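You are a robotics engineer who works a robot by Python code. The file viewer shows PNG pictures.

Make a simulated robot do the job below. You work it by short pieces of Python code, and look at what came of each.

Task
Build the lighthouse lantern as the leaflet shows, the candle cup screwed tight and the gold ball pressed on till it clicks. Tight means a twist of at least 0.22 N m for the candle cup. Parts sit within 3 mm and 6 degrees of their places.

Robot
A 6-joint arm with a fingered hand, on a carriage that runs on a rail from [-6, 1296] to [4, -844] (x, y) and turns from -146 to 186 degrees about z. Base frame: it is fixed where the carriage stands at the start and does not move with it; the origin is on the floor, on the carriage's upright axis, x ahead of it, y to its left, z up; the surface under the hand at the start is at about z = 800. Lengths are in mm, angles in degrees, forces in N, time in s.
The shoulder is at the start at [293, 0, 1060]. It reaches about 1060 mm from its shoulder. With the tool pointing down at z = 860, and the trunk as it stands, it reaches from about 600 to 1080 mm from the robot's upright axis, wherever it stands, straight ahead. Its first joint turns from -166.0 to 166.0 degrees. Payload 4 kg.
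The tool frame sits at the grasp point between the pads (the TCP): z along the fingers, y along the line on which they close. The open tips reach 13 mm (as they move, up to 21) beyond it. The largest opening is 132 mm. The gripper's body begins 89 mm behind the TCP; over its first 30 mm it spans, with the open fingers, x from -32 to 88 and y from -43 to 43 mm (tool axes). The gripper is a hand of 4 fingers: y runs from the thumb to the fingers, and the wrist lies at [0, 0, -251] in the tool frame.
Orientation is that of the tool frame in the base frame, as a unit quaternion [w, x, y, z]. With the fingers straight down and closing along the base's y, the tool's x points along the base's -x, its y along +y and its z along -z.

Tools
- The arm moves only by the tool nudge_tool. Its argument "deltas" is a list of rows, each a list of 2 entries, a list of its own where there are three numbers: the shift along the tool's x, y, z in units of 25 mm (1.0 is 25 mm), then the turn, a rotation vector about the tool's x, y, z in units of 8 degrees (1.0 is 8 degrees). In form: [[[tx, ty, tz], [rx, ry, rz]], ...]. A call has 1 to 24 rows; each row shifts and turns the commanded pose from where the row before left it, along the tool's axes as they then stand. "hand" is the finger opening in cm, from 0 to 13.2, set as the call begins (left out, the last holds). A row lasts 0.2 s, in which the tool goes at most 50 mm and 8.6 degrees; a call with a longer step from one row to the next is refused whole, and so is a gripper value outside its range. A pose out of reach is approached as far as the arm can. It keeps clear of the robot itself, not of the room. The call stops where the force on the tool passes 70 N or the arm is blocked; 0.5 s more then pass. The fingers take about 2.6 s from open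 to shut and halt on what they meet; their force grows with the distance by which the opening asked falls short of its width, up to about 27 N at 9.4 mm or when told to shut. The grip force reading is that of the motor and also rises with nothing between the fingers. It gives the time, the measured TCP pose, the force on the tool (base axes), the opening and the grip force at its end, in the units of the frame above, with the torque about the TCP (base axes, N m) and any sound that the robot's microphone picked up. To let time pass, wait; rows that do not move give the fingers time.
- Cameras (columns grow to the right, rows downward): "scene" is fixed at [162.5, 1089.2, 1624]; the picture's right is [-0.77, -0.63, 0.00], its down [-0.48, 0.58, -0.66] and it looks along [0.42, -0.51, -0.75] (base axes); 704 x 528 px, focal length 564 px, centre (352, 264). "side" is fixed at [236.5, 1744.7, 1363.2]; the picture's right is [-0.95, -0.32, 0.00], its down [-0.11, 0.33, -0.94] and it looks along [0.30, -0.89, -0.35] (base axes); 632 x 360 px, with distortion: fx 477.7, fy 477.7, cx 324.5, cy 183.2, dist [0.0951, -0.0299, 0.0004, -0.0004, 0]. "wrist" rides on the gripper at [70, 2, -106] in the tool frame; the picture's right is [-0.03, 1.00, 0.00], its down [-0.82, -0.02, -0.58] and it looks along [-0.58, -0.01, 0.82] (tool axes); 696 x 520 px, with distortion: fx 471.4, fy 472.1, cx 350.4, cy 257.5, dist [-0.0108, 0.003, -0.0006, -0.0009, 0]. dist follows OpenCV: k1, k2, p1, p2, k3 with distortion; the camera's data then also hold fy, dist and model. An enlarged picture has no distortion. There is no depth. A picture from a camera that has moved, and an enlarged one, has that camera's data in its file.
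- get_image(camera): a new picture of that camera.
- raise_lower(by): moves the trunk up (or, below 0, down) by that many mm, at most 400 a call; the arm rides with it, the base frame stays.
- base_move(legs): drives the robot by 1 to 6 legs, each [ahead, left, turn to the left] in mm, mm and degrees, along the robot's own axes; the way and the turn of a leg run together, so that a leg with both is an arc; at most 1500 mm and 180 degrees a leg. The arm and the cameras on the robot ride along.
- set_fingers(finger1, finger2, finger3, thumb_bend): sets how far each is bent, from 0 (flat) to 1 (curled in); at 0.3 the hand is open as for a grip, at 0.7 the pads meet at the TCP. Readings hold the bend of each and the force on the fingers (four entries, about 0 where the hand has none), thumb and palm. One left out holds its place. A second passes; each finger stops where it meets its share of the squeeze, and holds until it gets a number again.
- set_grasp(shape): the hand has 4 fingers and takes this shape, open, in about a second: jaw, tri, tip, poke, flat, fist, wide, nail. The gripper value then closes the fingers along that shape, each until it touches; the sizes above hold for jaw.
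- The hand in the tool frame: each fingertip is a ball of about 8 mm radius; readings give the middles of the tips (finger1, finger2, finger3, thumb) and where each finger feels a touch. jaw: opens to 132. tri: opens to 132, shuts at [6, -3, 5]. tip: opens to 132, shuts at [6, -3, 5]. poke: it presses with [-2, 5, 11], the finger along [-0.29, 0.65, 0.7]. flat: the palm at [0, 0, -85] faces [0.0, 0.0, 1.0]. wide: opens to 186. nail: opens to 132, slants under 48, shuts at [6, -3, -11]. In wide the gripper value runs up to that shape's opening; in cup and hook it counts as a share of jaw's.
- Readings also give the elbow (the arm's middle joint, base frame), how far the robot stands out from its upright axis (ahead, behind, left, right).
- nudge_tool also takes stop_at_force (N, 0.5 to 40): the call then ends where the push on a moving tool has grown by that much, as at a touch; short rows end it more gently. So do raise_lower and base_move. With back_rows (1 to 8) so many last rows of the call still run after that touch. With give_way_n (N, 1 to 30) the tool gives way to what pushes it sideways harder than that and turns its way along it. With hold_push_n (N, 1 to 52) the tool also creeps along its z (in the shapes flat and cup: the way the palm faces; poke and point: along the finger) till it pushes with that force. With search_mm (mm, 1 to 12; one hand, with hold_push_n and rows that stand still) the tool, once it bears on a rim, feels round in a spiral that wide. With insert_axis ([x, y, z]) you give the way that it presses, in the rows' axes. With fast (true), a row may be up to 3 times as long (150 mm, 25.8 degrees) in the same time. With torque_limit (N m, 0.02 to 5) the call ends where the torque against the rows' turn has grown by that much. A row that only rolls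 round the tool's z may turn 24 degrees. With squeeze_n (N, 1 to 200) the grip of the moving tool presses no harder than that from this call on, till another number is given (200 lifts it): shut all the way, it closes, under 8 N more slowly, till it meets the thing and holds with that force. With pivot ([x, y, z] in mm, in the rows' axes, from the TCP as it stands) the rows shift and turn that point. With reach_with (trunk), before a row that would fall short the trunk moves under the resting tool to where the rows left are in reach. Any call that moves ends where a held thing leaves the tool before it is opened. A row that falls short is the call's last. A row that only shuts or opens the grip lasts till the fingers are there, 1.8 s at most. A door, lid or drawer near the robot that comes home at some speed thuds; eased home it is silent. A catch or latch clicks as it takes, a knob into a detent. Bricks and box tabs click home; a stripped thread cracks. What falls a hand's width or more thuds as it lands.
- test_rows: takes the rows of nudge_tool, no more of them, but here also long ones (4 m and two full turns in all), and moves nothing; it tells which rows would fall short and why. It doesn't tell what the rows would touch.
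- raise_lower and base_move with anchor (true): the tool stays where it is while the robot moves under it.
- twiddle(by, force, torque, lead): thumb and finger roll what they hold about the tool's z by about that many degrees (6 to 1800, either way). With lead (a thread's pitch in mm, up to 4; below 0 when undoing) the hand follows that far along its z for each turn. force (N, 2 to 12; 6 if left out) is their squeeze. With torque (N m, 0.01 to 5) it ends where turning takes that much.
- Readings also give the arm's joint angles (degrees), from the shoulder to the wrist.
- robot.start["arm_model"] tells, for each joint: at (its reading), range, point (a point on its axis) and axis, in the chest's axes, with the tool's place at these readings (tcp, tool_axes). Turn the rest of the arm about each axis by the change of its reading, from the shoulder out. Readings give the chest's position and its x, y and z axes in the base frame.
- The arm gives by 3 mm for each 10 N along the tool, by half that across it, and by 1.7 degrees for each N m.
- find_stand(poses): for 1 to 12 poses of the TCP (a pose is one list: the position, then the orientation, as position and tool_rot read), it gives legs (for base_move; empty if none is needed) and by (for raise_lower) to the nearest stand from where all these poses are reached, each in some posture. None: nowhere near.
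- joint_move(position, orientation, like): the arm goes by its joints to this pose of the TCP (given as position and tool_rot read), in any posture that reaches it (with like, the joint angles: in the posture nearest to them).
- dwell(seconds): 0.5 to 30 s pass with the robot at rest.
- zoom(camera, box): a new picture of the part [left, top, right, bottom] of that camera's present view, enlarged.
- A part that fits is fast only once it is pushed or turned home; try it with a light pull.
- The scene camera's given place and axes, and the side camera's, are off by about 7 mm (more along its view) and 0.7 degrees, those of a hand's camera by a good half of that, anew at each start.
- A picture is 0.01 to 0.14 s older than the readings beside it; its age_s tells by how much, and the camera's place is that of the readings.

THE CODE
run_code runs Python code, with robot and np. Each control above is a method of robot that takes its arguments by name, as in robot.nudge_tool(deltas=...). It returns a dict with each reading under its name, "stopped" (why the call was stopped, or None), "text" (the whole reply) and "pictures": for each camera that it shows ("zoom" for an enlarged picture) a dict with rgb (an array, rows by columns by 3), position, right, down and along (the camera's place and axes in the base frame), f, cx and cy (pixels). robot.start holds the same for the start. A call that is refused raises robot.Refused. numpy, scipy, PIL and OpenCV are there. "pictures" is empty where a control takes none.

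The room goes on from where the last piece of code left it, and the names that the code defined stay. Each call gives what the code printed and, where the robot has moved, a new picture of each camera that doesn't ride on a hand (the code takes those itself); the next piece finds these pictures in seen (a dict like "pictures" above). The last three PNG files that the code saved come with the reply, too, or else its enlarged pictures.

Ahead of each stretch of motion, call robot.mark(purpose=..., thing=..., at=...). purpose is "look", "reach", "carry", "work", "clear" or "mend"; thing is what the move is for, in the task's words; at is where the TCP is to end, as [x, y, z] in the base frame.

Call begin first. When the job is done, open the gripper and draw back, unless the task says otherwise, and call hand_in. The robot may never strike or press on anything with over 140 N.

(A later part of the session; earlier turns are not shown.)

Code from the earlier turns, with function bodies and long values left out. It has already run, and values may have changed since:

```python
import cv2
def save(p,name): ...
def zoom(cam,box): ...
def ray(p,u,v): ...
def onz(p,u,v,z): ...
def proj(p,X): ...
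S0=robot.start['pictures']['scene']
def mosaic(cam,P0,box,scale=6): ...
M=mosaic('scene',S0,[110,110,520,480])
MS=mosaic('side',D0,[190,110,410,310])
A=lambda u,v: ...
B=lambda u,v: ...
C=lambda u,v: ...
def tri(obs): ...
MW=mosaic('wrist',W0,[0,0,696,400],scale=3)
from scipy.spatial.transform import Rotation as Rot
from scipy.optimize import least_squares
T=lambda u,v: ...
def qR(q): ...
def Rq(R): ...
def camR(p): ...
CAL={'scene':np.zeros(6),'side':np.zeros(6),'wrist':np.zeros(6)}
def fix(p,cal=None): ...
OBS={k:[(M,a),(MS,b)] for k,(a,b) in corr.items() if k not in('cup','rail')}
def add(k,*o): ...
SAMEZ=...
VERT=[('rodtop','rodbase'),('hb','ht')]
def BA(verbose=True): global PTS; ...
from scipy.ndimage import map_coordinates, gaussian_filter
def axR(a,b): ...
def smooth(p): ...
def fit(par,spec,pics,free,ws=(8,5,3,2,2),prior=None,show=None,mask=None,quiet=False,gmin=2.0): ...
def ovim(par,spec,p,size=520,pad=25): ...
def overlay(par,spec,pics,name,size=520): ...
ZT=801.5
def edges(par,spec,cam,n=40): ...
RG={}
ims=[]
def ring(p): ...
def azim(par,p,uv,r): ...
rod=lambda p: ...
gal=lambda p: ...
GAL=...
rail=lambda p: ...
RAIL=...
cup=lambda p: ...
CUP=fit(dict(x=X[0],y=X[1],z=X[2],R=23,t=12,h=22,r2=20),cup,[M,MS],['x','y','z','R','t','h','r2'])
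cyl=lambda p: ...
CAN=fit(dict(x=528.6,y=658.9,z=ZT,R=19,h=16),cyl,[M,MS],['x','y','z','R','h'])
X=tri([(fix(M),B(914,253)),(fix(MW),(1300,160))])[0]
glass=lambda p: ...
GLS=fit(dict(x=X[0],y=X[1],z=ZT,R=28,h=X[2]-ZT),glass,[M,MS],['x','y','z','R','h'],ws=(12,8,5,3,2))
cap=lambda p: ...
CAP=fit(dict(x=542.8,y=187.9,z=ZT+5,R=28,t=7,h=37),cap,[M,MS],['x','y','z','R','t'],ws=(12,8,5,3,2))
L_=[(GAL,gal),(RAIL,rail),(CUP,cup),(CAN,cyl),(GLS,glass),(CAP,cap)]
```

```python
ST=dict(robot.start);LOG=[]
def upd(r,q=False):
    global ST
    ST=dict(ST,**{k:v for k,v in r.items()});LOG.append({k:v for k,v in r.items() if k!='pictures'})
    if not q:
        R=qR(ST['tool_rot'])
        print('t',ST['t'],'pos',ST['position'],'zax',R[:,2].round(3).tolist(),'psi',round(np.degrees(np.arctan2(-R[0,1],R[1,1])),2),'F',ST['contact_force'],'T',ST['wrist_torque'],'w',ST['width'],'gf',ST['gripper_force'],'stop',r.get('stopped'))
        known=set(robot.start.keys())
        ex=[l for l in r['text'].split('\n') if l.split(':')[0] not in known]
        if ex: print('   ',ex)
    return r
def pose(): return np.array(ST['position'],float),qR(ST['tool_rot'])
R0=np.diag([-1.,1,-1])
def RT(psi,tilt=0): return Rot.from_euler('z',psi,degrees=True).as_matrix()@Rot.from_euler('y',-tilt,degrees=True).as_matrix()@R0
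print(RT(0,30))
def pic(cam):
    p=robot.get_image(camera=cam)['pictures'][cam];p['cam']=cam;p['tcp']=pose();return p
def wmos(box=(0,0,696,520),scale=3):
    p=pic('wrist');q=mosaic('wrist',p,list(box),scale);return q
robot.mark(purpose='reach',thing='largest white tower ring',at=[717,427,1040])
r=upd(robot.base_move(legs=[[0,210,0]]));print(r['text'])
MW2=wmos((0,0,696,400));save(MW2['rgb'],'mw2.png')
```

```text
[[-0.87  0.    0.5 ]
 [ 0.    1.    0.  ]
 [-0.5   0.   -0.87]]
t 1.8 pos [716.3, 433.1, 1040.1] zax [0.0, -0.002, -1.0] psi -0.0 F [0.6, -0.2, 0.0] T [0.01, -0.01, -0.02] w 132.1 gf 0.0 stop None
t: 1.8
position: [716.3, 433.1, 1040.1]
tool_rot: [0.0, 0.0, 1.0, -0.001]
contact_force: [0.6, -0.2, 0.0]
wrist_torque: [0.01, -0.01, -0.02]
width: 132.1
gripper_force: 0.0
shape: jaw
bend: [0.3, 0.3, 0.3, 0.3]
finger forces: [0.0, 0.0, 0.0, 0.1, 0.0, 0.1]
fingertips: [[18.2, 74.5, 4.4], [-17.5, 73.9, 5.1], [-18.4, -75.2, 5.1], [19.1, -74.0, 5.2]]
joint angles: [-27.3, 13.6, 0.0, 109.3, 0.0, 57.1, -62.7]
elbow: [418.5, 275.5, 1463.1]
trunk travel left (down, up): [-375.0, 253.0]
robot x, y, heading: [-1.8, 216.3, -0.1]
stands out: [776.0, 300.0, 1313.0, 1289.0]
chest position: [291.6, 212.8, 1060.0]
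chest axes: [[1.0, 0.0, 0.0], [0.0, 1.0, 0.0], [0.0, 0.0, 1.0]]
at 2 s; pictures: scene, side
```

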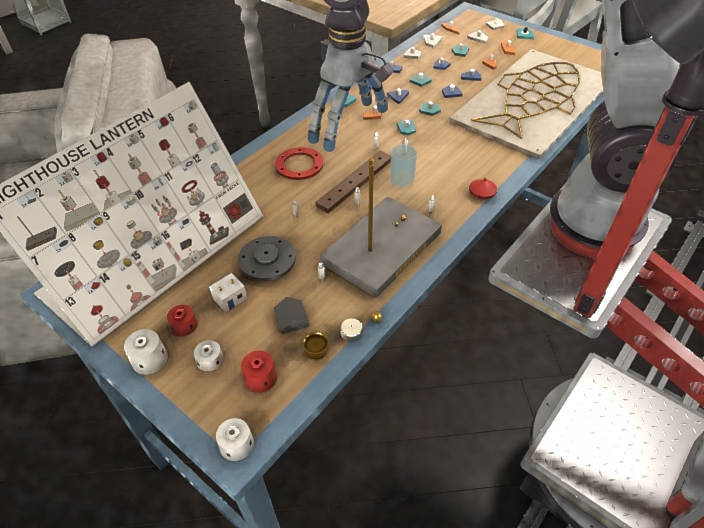

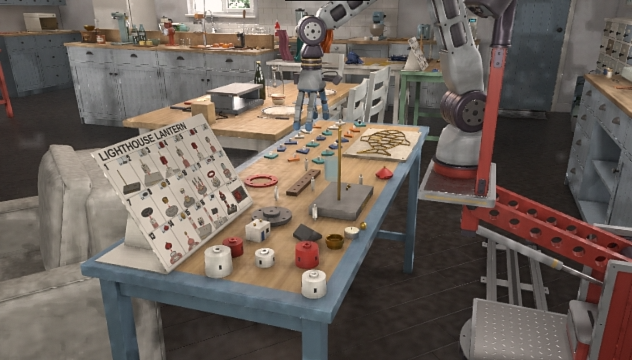

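View /workdir/runs/start0/mw2.png

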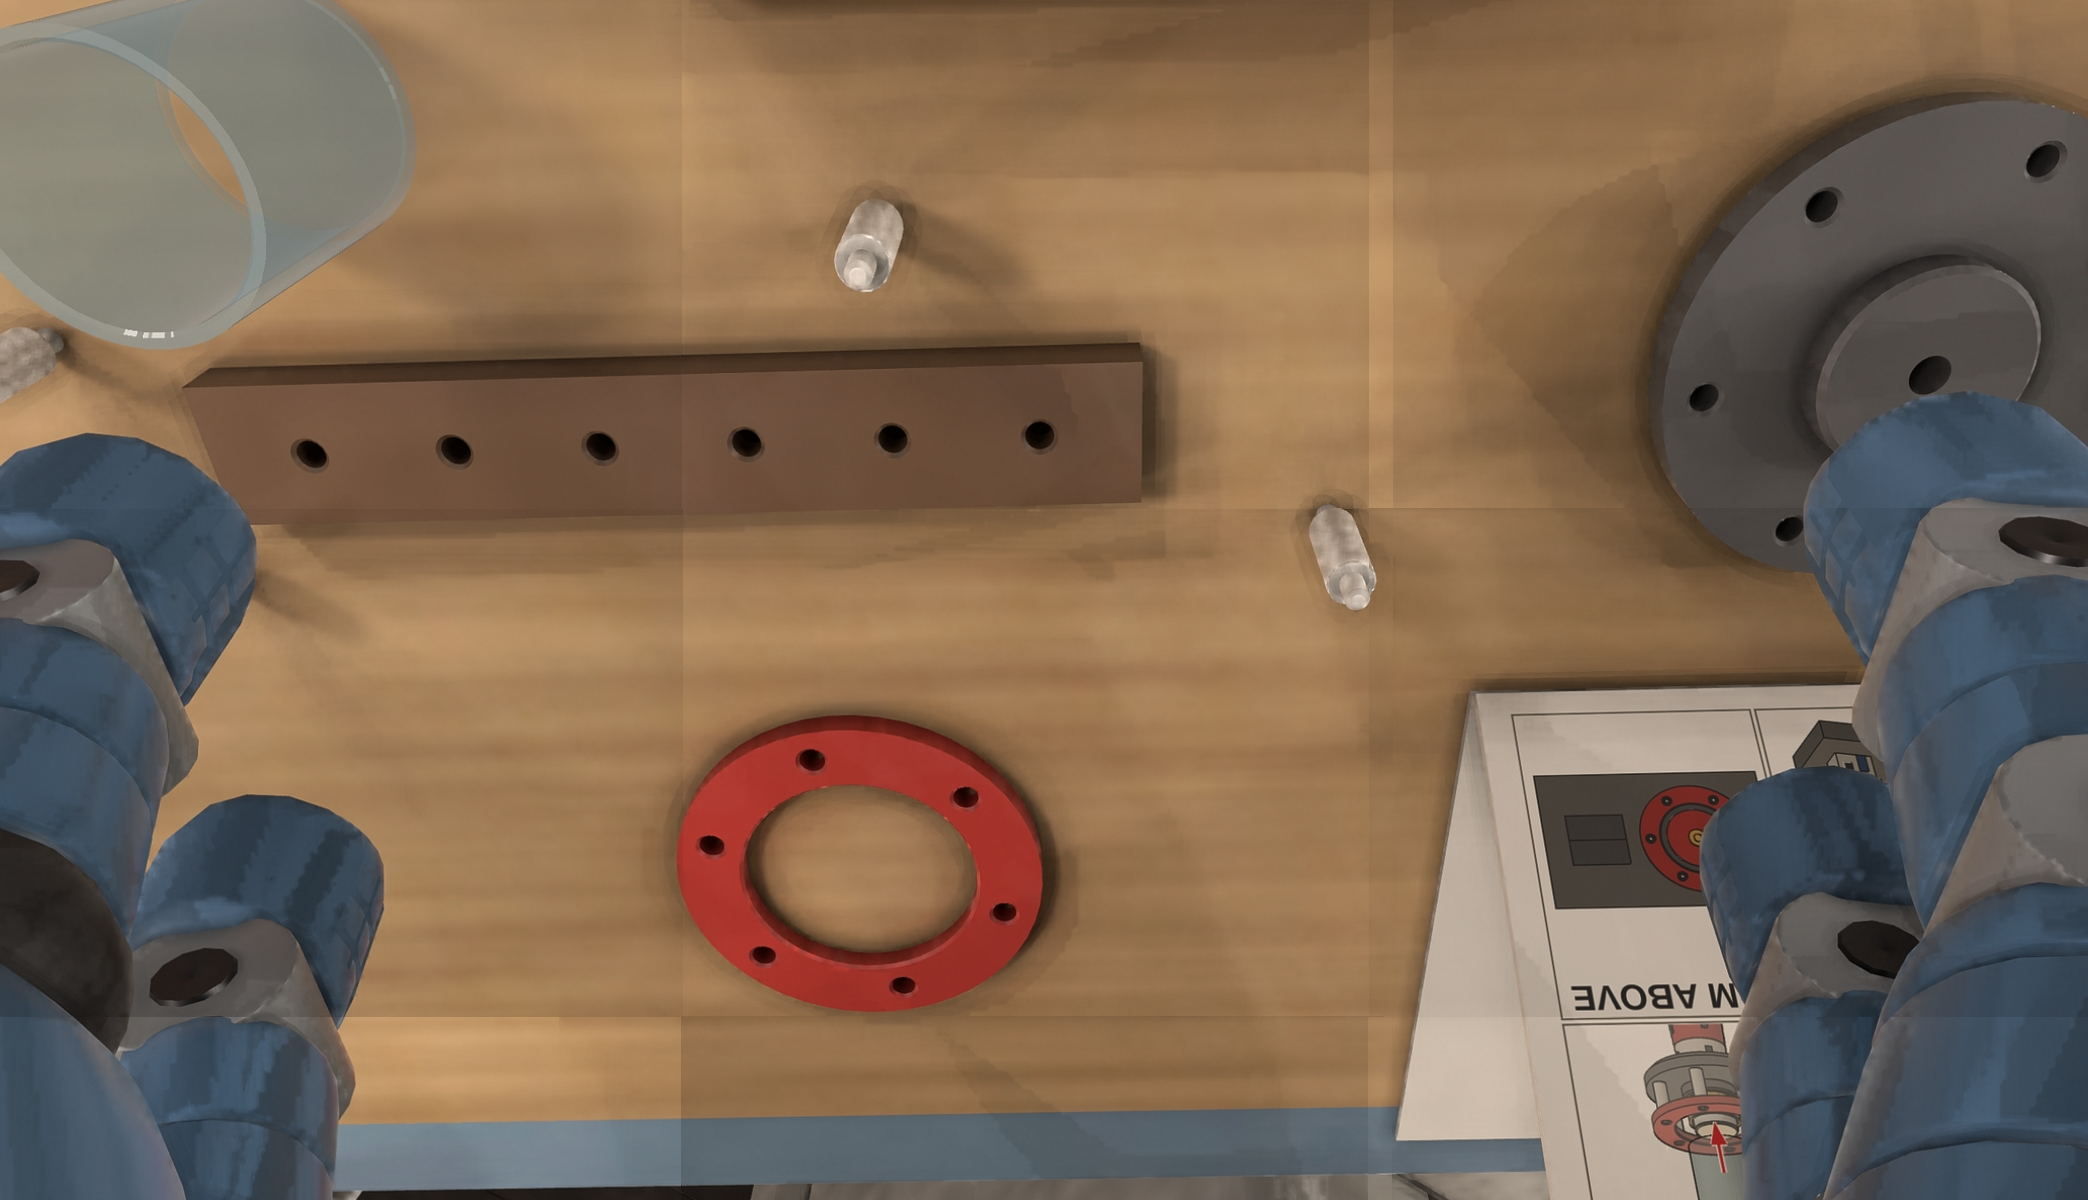

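```python
for k,uv in {'k6':(311,454),'k4':(600,446),'k3':(746,442),'k2':(892,438),'k1':(1039,435),'p3':(859,273),'p4':(1357,600),'gal':(1929,375),'g0':(1822,205),'g1':(2043,160),'g4':(1788,529),
 'r0':(811,760),'r1':(965,797),'r2':(1003,912),'r3':(902,986),'r4':(763,955),'r5':(711,845)}.items(): add(k,(MW2,uv))
BA(False)
for k in('rodtop','W1','gal','r0','p3','k1'):print(k,PTS[k],[np.round(proj(fix(p),PTS[k])-uv,1).tolist() for p,uv in OBS[k]])
for uv in((1472,692),(1397,1140)):print(onz(fix(MW2),*uv,801))
print(onz(fix(S0|{'cam':'scene'}),96,344,801), tri([(fix(S0|{'cam':'scene'}),(190,82)),(fix(MS),(76,22))]))
def mkpath(wps,v=45,w=8,blend=60,ease=True,start=None,vend=None):
    """wps: list of (pos,R[,blend]); returns list of poses, one per row"""
    P=[start or pose()]+[(np.array(a[0],float),a[1]) for a in wps];bl=[0]+[(a[2] if len(a)>2 else blend) for a in wps]
    L=[max(np.linalg.norm(P[i+1][0]-P[i][0]),1e-6) for i in range(len(P)-1)]
    Rr=P[0][1]
    def lerp(a,b,s): return (a[0]+(b[0]-a[0])*s,a[1]@Rot.from_rotvec(Rot.from_matrix(a[1].T@b[1]).as_rotvec()*s).as_matrix())
    D=[P[0]];cur=P[0]
    for i in range(1,len(P)):
        if i<len(P)-1:
            b=min(bl[i],L[i-1]*(.95 if i==1 else .5),L[i]*(.95 if i==len(P)-2 else .5))
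            a=lerp(P[i],P[i-1],b/L[i-1]);c=lerp(P[i],P[i+1],b/L[i])
            D+=[lerp(cur,a,s) for s in np.linspace(0,1,60)[1:]]
            D+=[lerp(lerp(a,P[i],s),lerp(P[i],c,s),s) for s in np.linspace(0,1,40)[1:]];cur=c
        else: D+=[lerp(cur,P[i],s) for s in np.linspace(0,1,60)[1:]]
    c=[max(np.linalg.norm(D[i+1][0]-D[i][0])/v,np.degrees(Rot.from_matrix(D[i][1].T@D[i+1][1]).magnitude())/w)+1e-9 for i in range(len(D)-1)]
    c=np.r_[0,np.cumsum(c)];tot=c[-1]
    n=1
    while True:
        st=np.array([min(1,(i+1)/2.5,(n-i)/3.) for i in range(n)]) if ease else np.ones(n)
        if st.sum()>=tot:break
        n+=1
    out=[]
    for s in np.cumsum(st)/st.sum()*tot:
        i=min(np.searchsorted(c,s,side='right')-1,len(D)-2);out.append(lerp(D[i],D[i+1],min(1,(s-c[i])/(c[i+1]-c[i]))))
    return out
def torows(path,start=None):
    p,R=start or pose();rows=[]
    for q,S in path:
        rows.append([(R.T@(q-p)/25).tolist(),(np.degrees(Rot.from_matrix(R.T@S).as_rotvec())/8).tolist()]);p,R=q,S
    return rows
CMD=None
def cmd(): return CMD if CMD is not None else pose()
def go(wps,v=45,w=8,blend=60,ease=True,test=False,start=None,extra=0,**kw):
    global CMD
    s=start or pose();path=mkpath(wps,v,w,blend,ease,s);rows=torows(path,s)+[[[0,0,0],[0,0,0]]]*extra
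    if test:
        print(len(rows),'rows');return robot.test_rows(deltas=rows[:24])['text']
    for i in range(0,len(rows),24):
        r=upd(robot.nudge_tool(deltas=rows[i:i+24],**kw))
        if r['stopped']:break
    CMD=None if r['stopped'] else path[-1]
    if not r['stopped']:print('   err',(pose()[0]-path[-1][0]).round(2),np.degrees(Rot.from_matrix(pose()[1]@path[-1][1].T).as_rotvec()).round(2),len(rows),'rows')
    return r
def tcp_for(G,R,off=(0,0,5)): return np.array(G,float)-R@np.array(off,float)
def refit_rings(keys):
    for k in keys: RG[k]=fit(RG[k],ring,[M,MS],['x','y','z'])
refit_rings(RG)
g=RG['W1'];Rg=RT(10+37.6,30);Pg=tcp_for([g['x'],g['y'],g['z']+34],Rg);print(Pg)
print(go([(Pg+[0,0,85],Rg),(Pg,Rg)],test=True))
```

```text
{'scene': array([ 2.69,  2.43, -9.16,  0.47, -0.71,  0.25]), 'side': array([-0.04, -1.36,  9.52,  0.02,  0.14, -0.19]), 'wrist': array([ 0.53,  0.66,  2.31, -0.25, -0.05, -0.25])} 
sd [2.33 2.32 4.19 0.1  0.11 0.11 2.79 2.56 5.3  0.07 0.11 0.1  2.07 1.96 3.16 0.14 0.12 0.12] rms 0.40895148811097853
[[ 0.05  0.19  0.08 -0.02  0.    0.03]
 [-0.04 -0.17 -0.06 -0.   -0.01 -0.06]]
rodtop [ 611.82  501.7  1049.78] [[-0.1, 1.0], [0.5, -1.6]]
W1 [763.53 919.14 855.35] [[-0.0, -0.0], [0.0, 0.0]]
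gal [766.23 632.37 827.57] [[0.1, -0.0], [-0.4, -0.1], [0.2, 1.9]]
r0 [881.5  359.74 809.12] [[0.1, 0.4], [-0.2, -0.1], [-0.0, -0.9], [-0.1, 1.1]]
p3 [732.46 393.34 848.84] [[-0.9, 0.2], [-0.3, -0.0], [-1.6, -2.6], [1.0, 1.7]]
k1 [781.63 428.63 815.44] [[0.4, -0.7], [0.6, 0.4], [0.9, 1.7]]
[866.51 549.86 801.  ]
[1059.72  551.85  801.  ]
[862.85 960.14 801.  ] (array([1015.83,  546.92, 1063.74]), [array([-0.2, -0.2]), array([0.8, 0.8])])
{'x': 763.35, 'y': 919.36, 'z': 801.09} med 0.25 n [121, 119]
{'x': 589.3, 'y': 824.34, 'z': 801.52} med 0.24 n [118, 121]
{'x': 534.26, 'y': 928.93, 'z': 801.55} med 0.25 n [121, 119]
{'x': 774.3, 'y': 836.05, 'z': 801.08} med 0.23 n [121, 106]
{'x': 682.22, 'y': 854.18, 'z': 801.49} med 0.01 n [119, 112]
[761.67 917.51 839.42]
15 rows
every row is in reach
fingertips at the last pose, as now bent (base frame): [[697.0, 957.0, 827.0], [718.0, 980.0, 845.0], [828.0, 880.0, 845.0], [807.0, 857.0, 827.0]]
at 2 s; pictures: scene, side
```

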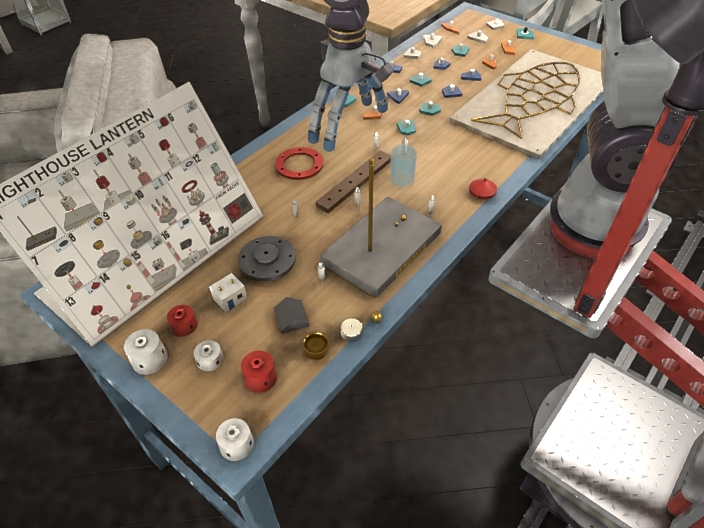

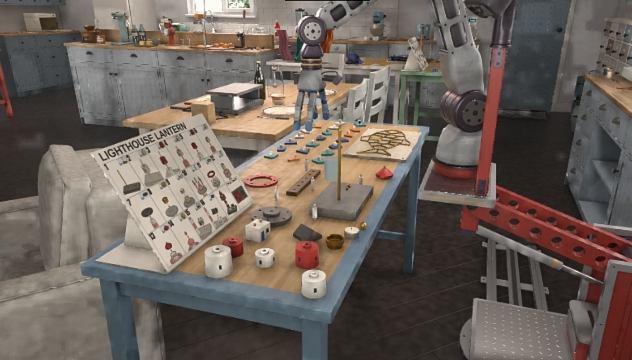

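```python
robot.mark(purpose='reach',thing='largest white tower ring',at=Pg.tolist())
r=go([([735,640,1010],RT(18,8)),(Pg+[0,0,70],Rg)],hand=7.8,blend=150)
print(r['text'])
MW3=wmos(scale=2.5);save(MW3['rgb'],'w.png')
```

```text
t 5.6 pos [759.6, 916.1, 910.9] zax [0.335, 0.371, -0.866] psi 47.56 F [0.6, 0.3, 0.0] T [-0.02, 0.01, 0.01] w 77.2 gf 0.1 stop None
    ["joints allow a turn about the tool's z of: [240.0, -100.0]"]
   err [-2.07 -1.41  1.48] [ 0.14  0.17 -0.04] 14 rows
t: 5.6
position: [759.6, 916.1, 910.9]
tool_rot: [0.236, -0.389, 0.884, 0.106]
contact_force: [0.6, 0.3, 0.0]
wrist_torque: [-0.02, 0.01, 0.01]
width: 77.2
gripper_force: 0.1
shape: jaw
bend: [0.47, 0.47, 0.47, 0.47]
finger forces: [0.0, 0.0, 0.1, 0.0, 0.0, 0.0]
fingertips: [[18.3, 47.0, 5.5], [-17.2, 47.2, 5.5], [-18.5, -46.9, 4.7], [17.7, -46.9, 5.3]]
joint angles: [-57.8, 54.9, 0.0, 63.4, -9.3, 32.5, -73.1]
elbow: [487.0, 526.6, 1268.9]
joints allow a turn about the tool's z of: [240.0, -100.0]
trunk travel left (down, up): [-375.0, 253.0]
robot x, y, heading: [-0.5, 216.3, 0.3]
stands out: [824.0, 300.0, 1312.0, 1289.0]
chest position: [292.6, 214.6, 1058.8]
chest axes: [[1.0, 0.0001, 0.0], [-0.0001, 1.0, 0.0], [0.0, 0.0, 1.0]]
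at 6 s; pictures: scene, side, w.png
```

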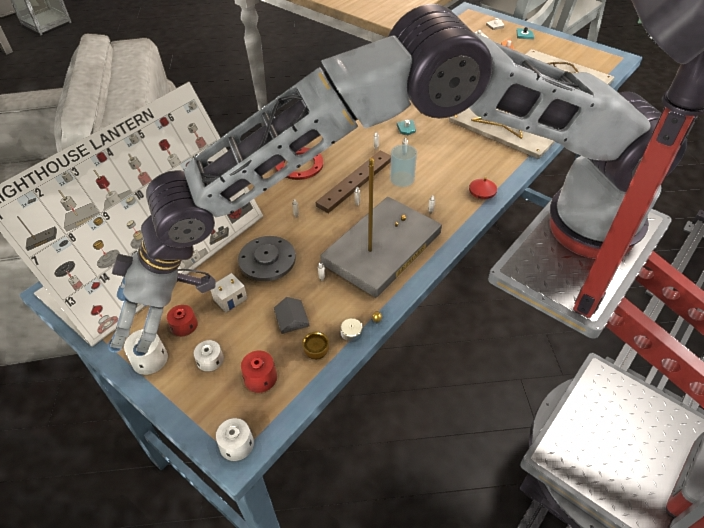

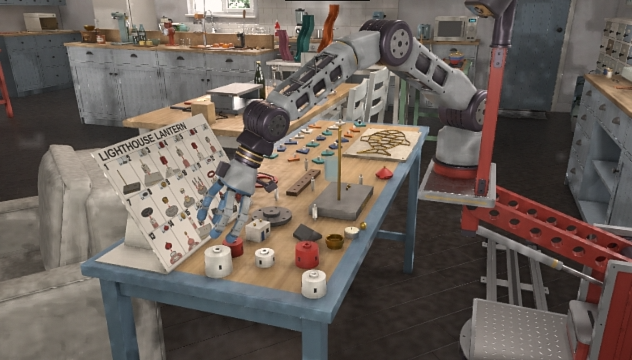

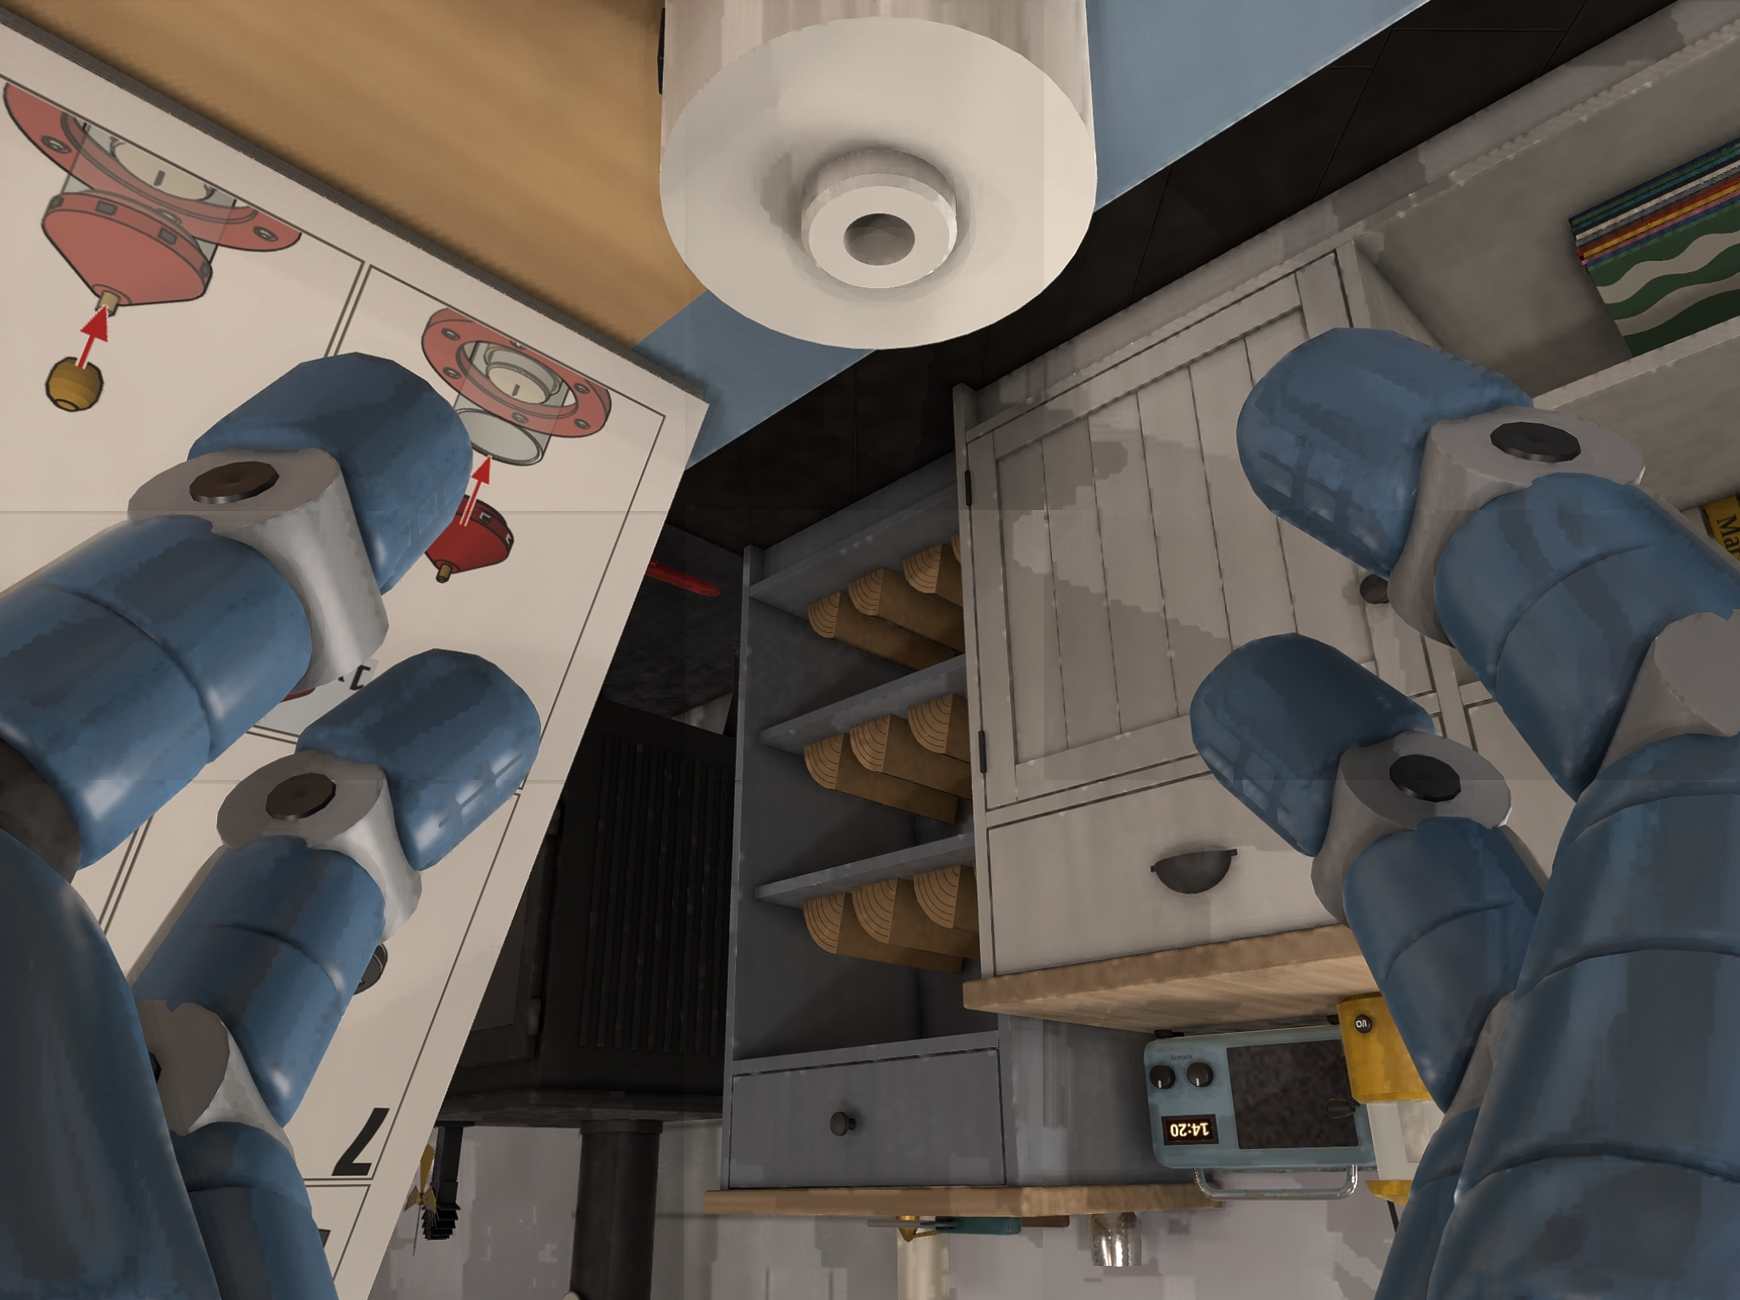

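```python
g=RG['W1']
gw=fit(g,ring,[MW3],['x','y','z'],ws=(40,25,15,8,5,3,2),show='o.png')
print('fixed',g['x'],g['y'],g['z'])
def intool(p):
    f=fix(p);P,R=p['tcp'];q=dict(f);q.pop('cam')
    q['position']=R.T@(f['position']-P)
    for k in('right','down','along'):q[k]=R.T@f[k]
    return q
for p in(MW2,MW3):
    raw=dict(p);P,R=p['tcp'];print(R.T@(p['position']-P),R.T@p['right'],R.T@p['along'])
t=intool(MW3);print(t['position'])
def onx(p,u,v,x):
    d=ray(p,u,v);o=np.array(p['position']);return o+d*(x-o[0])/d[0]
for uv,x in(((234,482),28),((1535,441),28),((300,796),-8),((1425,778),-8)):print(onx(t,*uv,x))
# leaflet corner and table details as shared points
Lz=zoom('scene',[60,300,177,388]);Lz['cam']='scene';save(Lz,'a.png')
for l in LOG:print(l['position'],l['chest position'],l['joint angles'])
```

```text
{'x': 763.79, 'y': 921.74, 'z': 803.75} med 0.48 n [96]
fixed 763.3511313271425 919.3559150038313 801.0888103039524
[  70.2     1.59 -105.2 ] [-0.02  1.   -0.  ] [-0.58 -0.01  0.82]
[  67.84    1.59 -105.07] [-0.03  1.    0.  ] [-0.58 -0.02  0.82]
[  65.95    2.06 -103.57]
[ 28.   -44.3  -29.93]
[ 28.    47.41 -27.23]
[ -8.   -53.51 -23.22]
[ -8.    50.21 -22.79]
[716.3, 433.1, 1040.1] [291.6, 212.8, 1060.0] [-27.3, 13.6, 0.0, 109.3, 0.0, 57.1, -62.7]
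[759.6, 916.1, 910.9] [292.6, 214.6, 1058.8] [-57.8, 54.9, 0.0, 63.4, -9.3, 32.5, -73.1]
at 6 s; pictures: o.png, a.png
```

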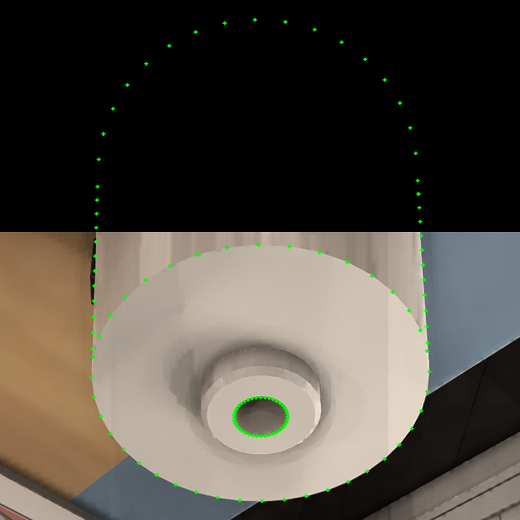

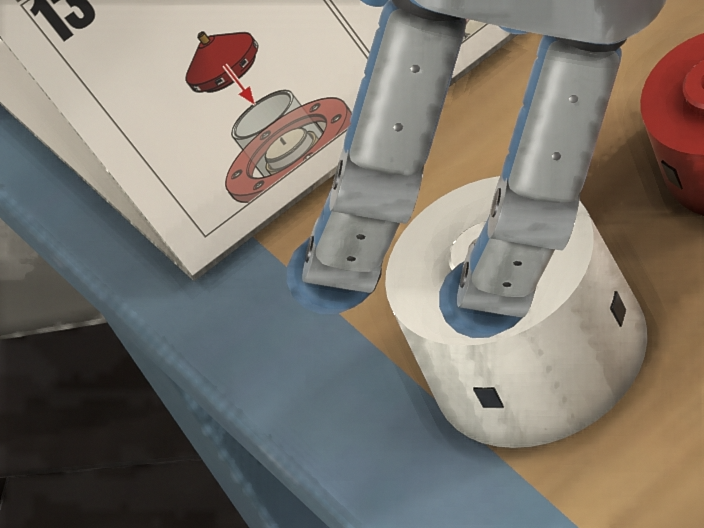

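```python
MNT_p=np.array([70,2,-106.])
MNT_R=Rot.from_matrix([ (p['tcp'][1].T@camR(p)) for p in (MW2,MW3)]+[qR(robot.start['tool_rot']).T@camR(MW)]).mean().as_matrix();print(MNT_R.round(4))
def intool(p,cal=None):
    q=dict(p);q['position']=MNT_p;q['right'],q['down'],q['along']=MNT_R.T;q=fix(q,cal);q.pop('cam');return q
def sph_pts(cam,c,r,lo,hi,f):
    d=c-cam;D=np.linalg.norm(d);d=d/D;e1=f['right']-d*(f['right']@d);e1/=np.linalg.norm(e1);e2=np.cross(d,e1)
    t=np.radians(np.linspace(lo,hi,14));k=r*np.sqrt(1-r*r/D/D)
    return c-d*r*r/D+k*(np.outer(np.cos(t),e1)+np.outer(np.sin(t),e2))
ims=[]
for p,yy in((MW3,47.),(MW2,74.3)):
    t=intool(p);im=p['rgb'].copy()
    for sx in(18,-18):
        for sy in(1,-1):
            for r_,col in((8,(0,255,0)),(10,(255,255,0))):
                for u in proj(t,sph_pts(t['position'],np.array([sx,sy*yy,5.]),r_,0,335,t)):cv2.circle(im,(int(u[0]),int(u[1])),3,col,-1)
    ims.append(cv2.resize(im,(1740,int(im.shape[0]*1740/im.shape[1])))[250:950])
save(np.vstack(ims),'o.png')
t=intool(MW3)
for uv,x in(((472,450),18),((1237,435),18),((541,720),-18),((1190,710),-18)):print(onx(t,*uv,x))
t=intool(MW2)
for uv,x in(((256,555),18),((1804,520),18),((384,880),-18),((1700,850),-18)):print(onx(t,*uv,x))
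```

```text
[[-0.03 -0.82 -0.58]
 [ 1.   -0.02 -0.01]
 [-0.   -0.58  0.82]]
[ 18.   -37.96  -1.08]
[18.   35.66 -0.95]
[-18.   -38.72   1.83]
[-18.    36.54   1.84]
[ 18.   -62.41  -2.74]
[18.   60.67 -1.67]
[-18.   -63.93   0.01]
[-18.    62.41   1.51]
at 6 s; pictures: o.png
```

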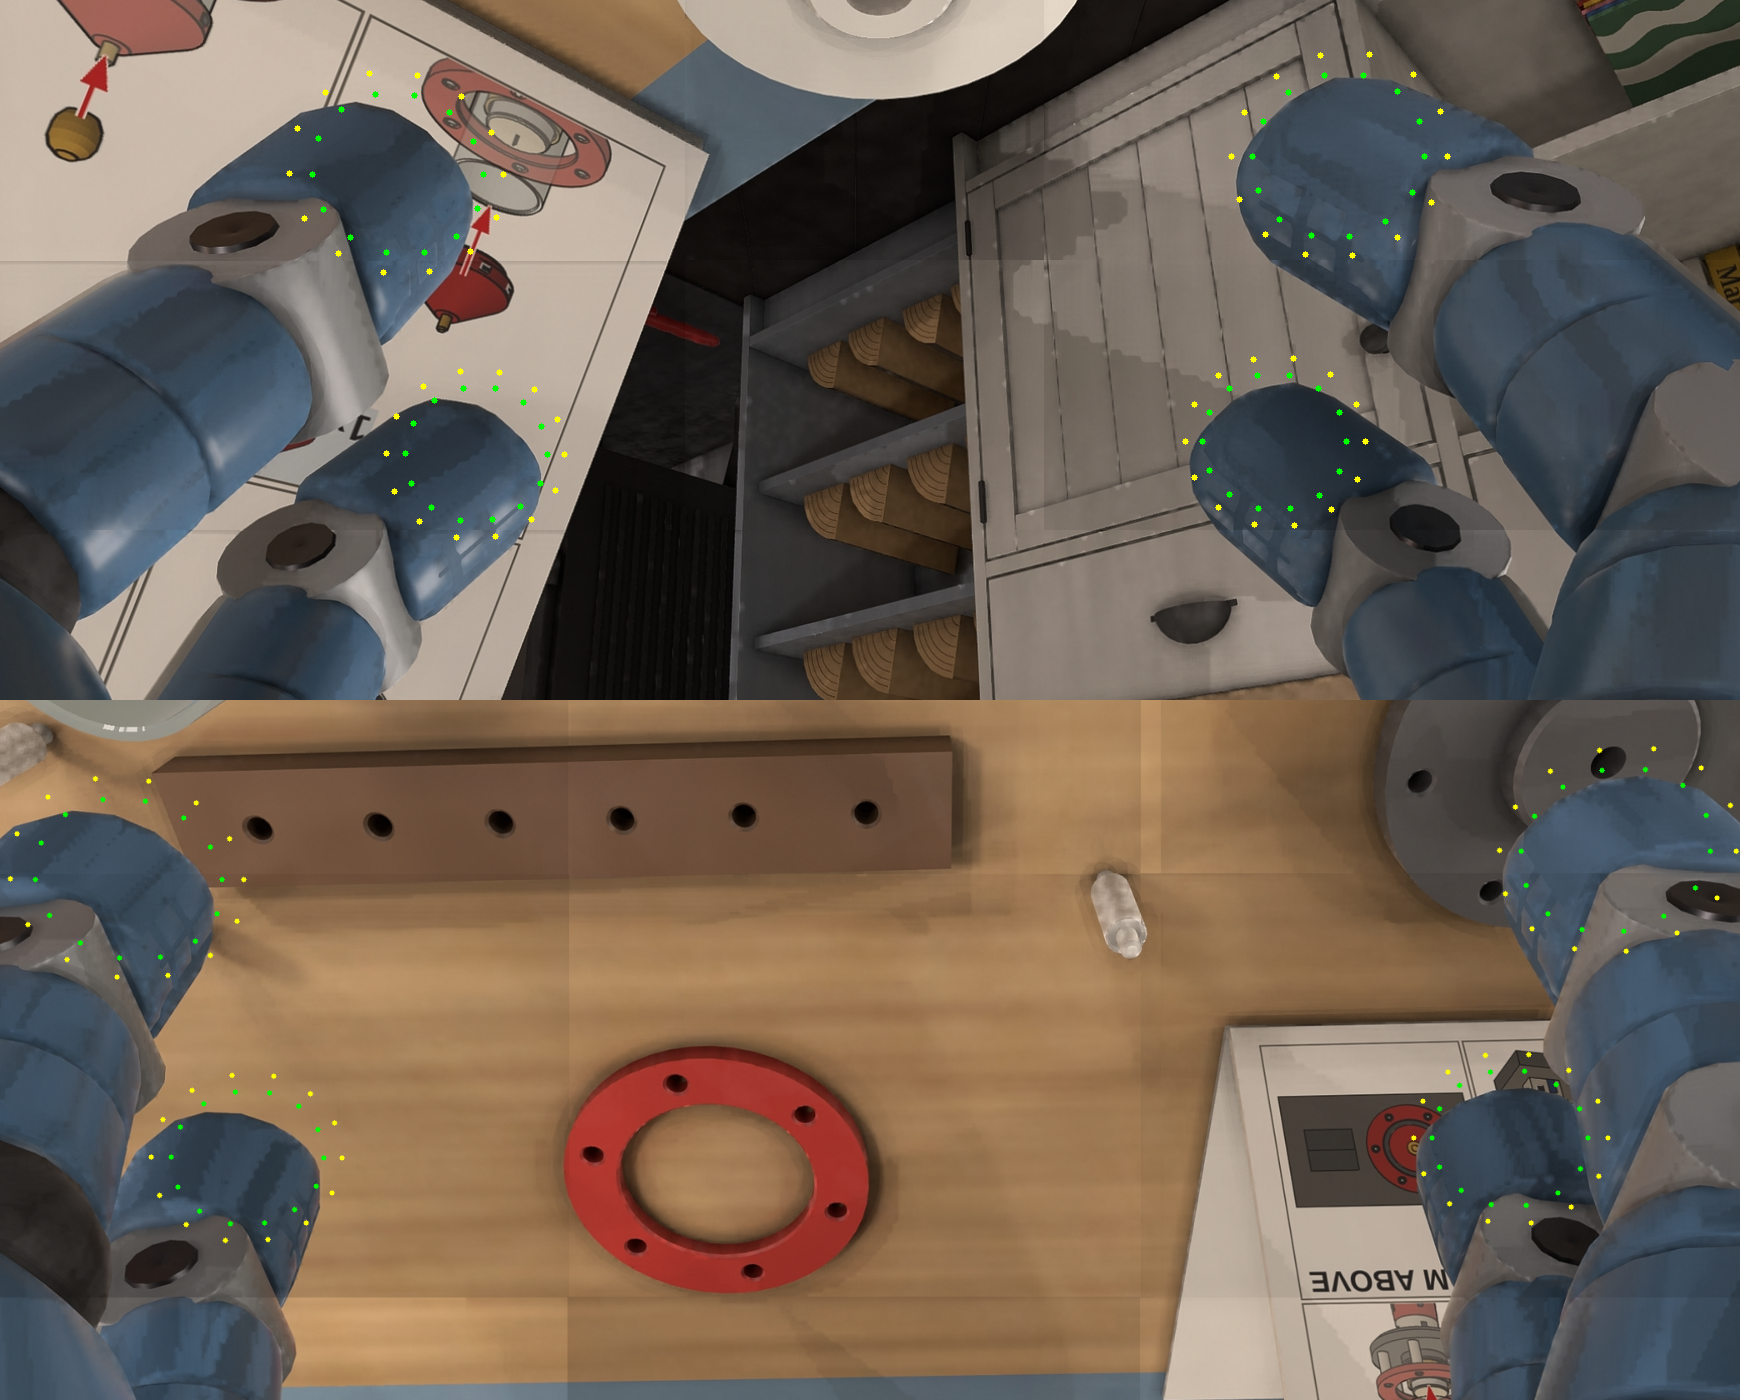

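```python
def renorm(p,cmdpose=None):
    if 'raw' not in p:p['raw']=(np.array(p['position']),camR(p))
    cp,cR=p['raw'];P,R=p['tcp']
    Rm=Rot.from_matrix([R,cR@MNT_R.T]).mean().as_matrix()
    Ps=[P,cp-Rm@MNT_p]+([cmdpose[0]] if cmdpose is not None else [])
    p['est']=(np.mean(Ps,0),Rm);p['position']=p['est'][0]+Rm@MNT_p;p['right'],p['down'],p['along']=(Rm@MNT_R).T
    return p
f=fix(MW3);Xc=camR(f).T@(np.array([gw['x'],gw['y'],gw['z']+gw['h']+5])-f['position'])
OBS3=[(MW3,'W1',Xc)]
t=intool(MW3);Xt=np.array([0,-1.1,5])+1.7*t['down'];TIPC=camR(t).T@(Xt-t['position'])
MW['tcp']=(np.array(robot.start['position']),qR(robot.start['tool_rot']))
renorm(MW,(np.array([716.3,218.3,1040.]),));renorm(MW2);renorm(MW3,CMD)
EXTRA=[]
def BA(verbose=False):
    global PTS
    keys=[k for k in OBS if len(OBS[k])>1]
    X0=np.array([tri([(fix(p),uv) for p,uv in OBS[k]])[0] for k in keys])
    pics={id(p):p for k in keys for p,_ in OBS[k]}
    for p,_,_ in OBS3: pics[id(p)]=p
    wr=[i for i,p in pics.items() if p['cam']=='wrist']
    def unpack(x):
        cal={'scene':x[:6],'side':x[6:12],'wrist':x[12:18]}
        dw=x[18:18+6*len(wr)].reshape(-1,6);F={}
        for i,p in pics.items():
            c=dict(cal)
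            if i in wr:c['wrist']=cal['wrist']+dw[wr.index(i)]
            F[i]=fix(p,c)
        return cal,dw,F,dict(zip(keys,x[18+6*len(wr):].reshape(-1,3)))
    def res(x):
        cal,dw,F,P=unpack(x);r=[]
        for k in keys:
            for p,uv in OBS[k]: r+=list((proj(F[id(p)],P[k])-uv)/p.get('sig',1.2))
        for p,k,Xc in OBS3:
            f=F[id(p)];r+=list((camR(f).T@(P[k]-f['position'])-Xc)/[.25,.25,.6])
        t=intool(MW3,cal);r+=list((camR(t).T@(np.array([0,0,5])-t['position'])-TIPC)/[.3,.8,2.])
        for g in SAMEZ:
            z=np.array([P[k][2] for k in g if k in P]);r+=list((z-z.mean())/0.15)
        for a,b in VERT:r+=list((P[a]-P[b])[:2]/0.4)
        for fn in EXTRA:r+=list(fn(P,cal))
        for c,s in(('scene',1),('side',1),('wrist',.55)):
            r+=list(cal[c]/(s*np.array([4,4,7,.45,.45,.45])))
        r+=list((dw/np.array([.8,.8,.8,.15,.15,.15])).ravel())
        return np.array(r)
    x0=np.r_[CAL['scene'],CAL['side'],CAL['wrist'],np.zeros(6*len(wr)),X0.ravel()]
    s=least_squares(res,x0,loss='soft_l1',f_scale=2)
    cal,dw,F,PTS=unpack(s.x);CAL.update(cal)
    sd=np.sqrt(np.diag(np.linalg.inv(s.jac.T@s.jac)))
    print(cal,'\nsd',sd[:18],'rms',np.sqrt(np.mean(s.fun**2)));print(dw)
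    for i,k in enumerate(keys):
        if verbose is True or (verbose and k in verbose):print(k,PTS[k].round(1),sd[18+6*len(wr)+3*i:][:3].round(1),[np.round(proj(F[id(p)],PTS[k])-uv,1).tolist() for p,uv in OBS[k]])
BA(['W1','rodtop','p3','k1','gal'])
refit_rings(RG)
gw=fit(RG['W1'],ring,[MW3],['x','y','z'],ws=(40,25,15,8,5,3,2));print(MW3['est'][0])
```

```text
{'scene': array([  3.06,   3.36, -12.13,   0.43,  -0.66,   0.28]), 'side': array([ 0.47, -1.33,  6.88,  0.  ,  0.2 , -0.17]), 'wrist': array([ 1.53, -0.92,  1.25, -0.15, -0.04, -0.17])} 
sd [2.   1.88 2.04 0.09 0.11 0.09 2.24 1.81 3.14 0.07 0.09 0.09 0.42 0.78 1.44 0.15 0.14 0.12] rms 0.4024737360256531
[[-0.17  0.23 -0.22  0.   -0.02 -0.01]
 [ 0.37 -0.12 -0.11 -0.07  0.02 -0.05]
 [-0.33 -0.3   0.22  0.02 -0.03 -0.01]]
rodtop [ 609.5  502.5 1050.1] [1.3 1.2 1.5] [[0.0, 1.2], [0.4, -1.8]]
W1 [761.3 920.7 856. ] [1.2 1.2 1.3] [[-0.3, 0.3], [0.4, -0.5]]
gal [764.1 633.3 827.6] [1.3 0.9 1.5] [[0.1, -0.1], [-0.5, -0.1], [-0.0, -0.2]]
p3 [730.1 394.  848.8] [1.3 0.8 1.5] [[-0.9, 0.3], [-0.4, 0.1], [-0.6, -0.4], [0.1, -0.2]]
k1 [779.3 429.3 815.3] [1.4 0.8 1.5] [[0.3, -0.6], [0.5, 0.5], [0.4, 0.2]]
{'x': 761.39, 'y': 920.71, 'z': 801.37} med 0.25 n [121, 119]
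{'x': 587.15, 'y': 825.7, 'z': 801.72} med 0.23 n [118, 121]
{'x': 532.13, 'y': 930.49, 'z': 801.83} med 0.23 n [121, 119]
{'x': 772.27, 'y': 837.3, 'z': 801.3} med 0.25 n [121, 105]
{'x': 680.15, 'y': 855.53, 'z': 801.71} med 0.0 n [119, 113]
{'x': 760.91, 'y': 920.96, 'z': 801.67} med 0.47 n [96]
[760.96 917.02 910.52]
at 6 s; pictures: none, as the robot has not moved
```

```python
Z=[[0,0,0],[0,0,0]]
def grip(hand,n=1,**kw):
    r=upd(robot.nudge_tool(deltas=[Z]*n,hand=hand,**kw));print('   ',r['finger forces'],r['fingertips']);return r
CMD=(MW3['est'][0],CMD[1])
Pg=tcp_for([gw['x'],gw['y'],gw['z']+34],Rg)
r=go([(Pg,Rg)],v=25,start=CMD)
r=grip(0,squeeze_n=14)
print(r['text'])
MW4=renorm(wmos(scale=2),CMD);save(MW4['rgb'],'w.png')
g4=fit(dict(gw),ring,[MW4],['x','y','z','a','b'],ws=(30,20,12,8,5,3,2),show='o.png')
```

```text
t 7.0 pos [758.5, 919.2, 840.3] zax [0.335, 0.371, -0.866] psi 47.56 F [0.1, 0.3, 0.0] T [-0.04, 0.02, -0.01] w 77.2 gf 0.0 stop None
    ["joints allow a turn about the tool's z of: [240.0, -100.0]"]
   err [-0.73  0.08  0.3 ] [ 0.14  0.17 -0.04] 5 rows
t 8.9 pos [758.5, 918.8, 840.7] zax [0.335, 0.371, -0.866] psi 47.56 F [-0.8, -0.2, 1.4] T [-0.02, 0.01, -0.01] w 41.0 gf 13.8 stop None
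    ['mean force: [-0.16, 0.04, 0.07]', 'touch: [[16.2, 24.6, 6.6], [-15.7, 23.7, 4.2], [-16.2, -23.6, 4.1], [17.0, -23.5, 5.5]]', "joints allow a turn about the tool's z of: [240.0, -100.0]"]
    [10.1, 10.6, 9.4, 0.0, 11.2, 0.0] [[18.6, 30.0, 4.8], [-17.9, 29.6, 5.0], [-18.3, -27.8, 5.5], [19.3, -27.8, 4.3]]
t: 8.9
position: [758.5, 918.8, 840.7]
tool_rot: [0.236, -0.389, 0.884, 0.106]
contact_force: [-0.8, -0.2, 1.4]
mean force: [-0.16, 0.04, 0.07]
wrist_torque: [-0.02, 0.01, -0.01]
width: 41.0
gripper_force: 13.8
shape: jaw
bend: [0.57, 0.57, 0.58, 0.58]
finger forces: [10.1, 10.6, 9.4, 0.0, 11.2, 0.0]
fingertips: [[18.6, 30.0, 4.8], [-17.9, 29.6, 5.0], [-18.3, -27.8, 5.5], [19.3, -27.8, 4.3]]
touch: [[16.2, 24.6, 6.6], [-15.7, 23.7, 4.2], [-16.2, -23.6, 4.1], [17.0, -23.5, 5.5]]
joint angles: [-58.0, 60.1, 0.0, 64.0, -11.3, 26.8, -70.6]
elbow: [497.4, 542.6, 1242.0]
joints allow a turn about the tool's z of: [240.0, -100.0]
trunk travel left (down, up): [-375.0, 253.0]
robot x, y, heading: [-0.5, 216.3, 0.3]
stands out: [812.0, 300.0, 1312.0, 1289.0]
chest position: [292.5, 214.6, 1058.9]
chest axes: [[1.0, 0.0, 0.0], [0.0, 1.0, 0.0], [0.0, 0.0, 1.0]]
{'x': 760.93, 'y': 922.01, 'z': 802.23, 'a': 1.0, 'b': -0.83} med 0.25 n [107]
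at 9 s; pictures: scene, side, w.png, o.png
```

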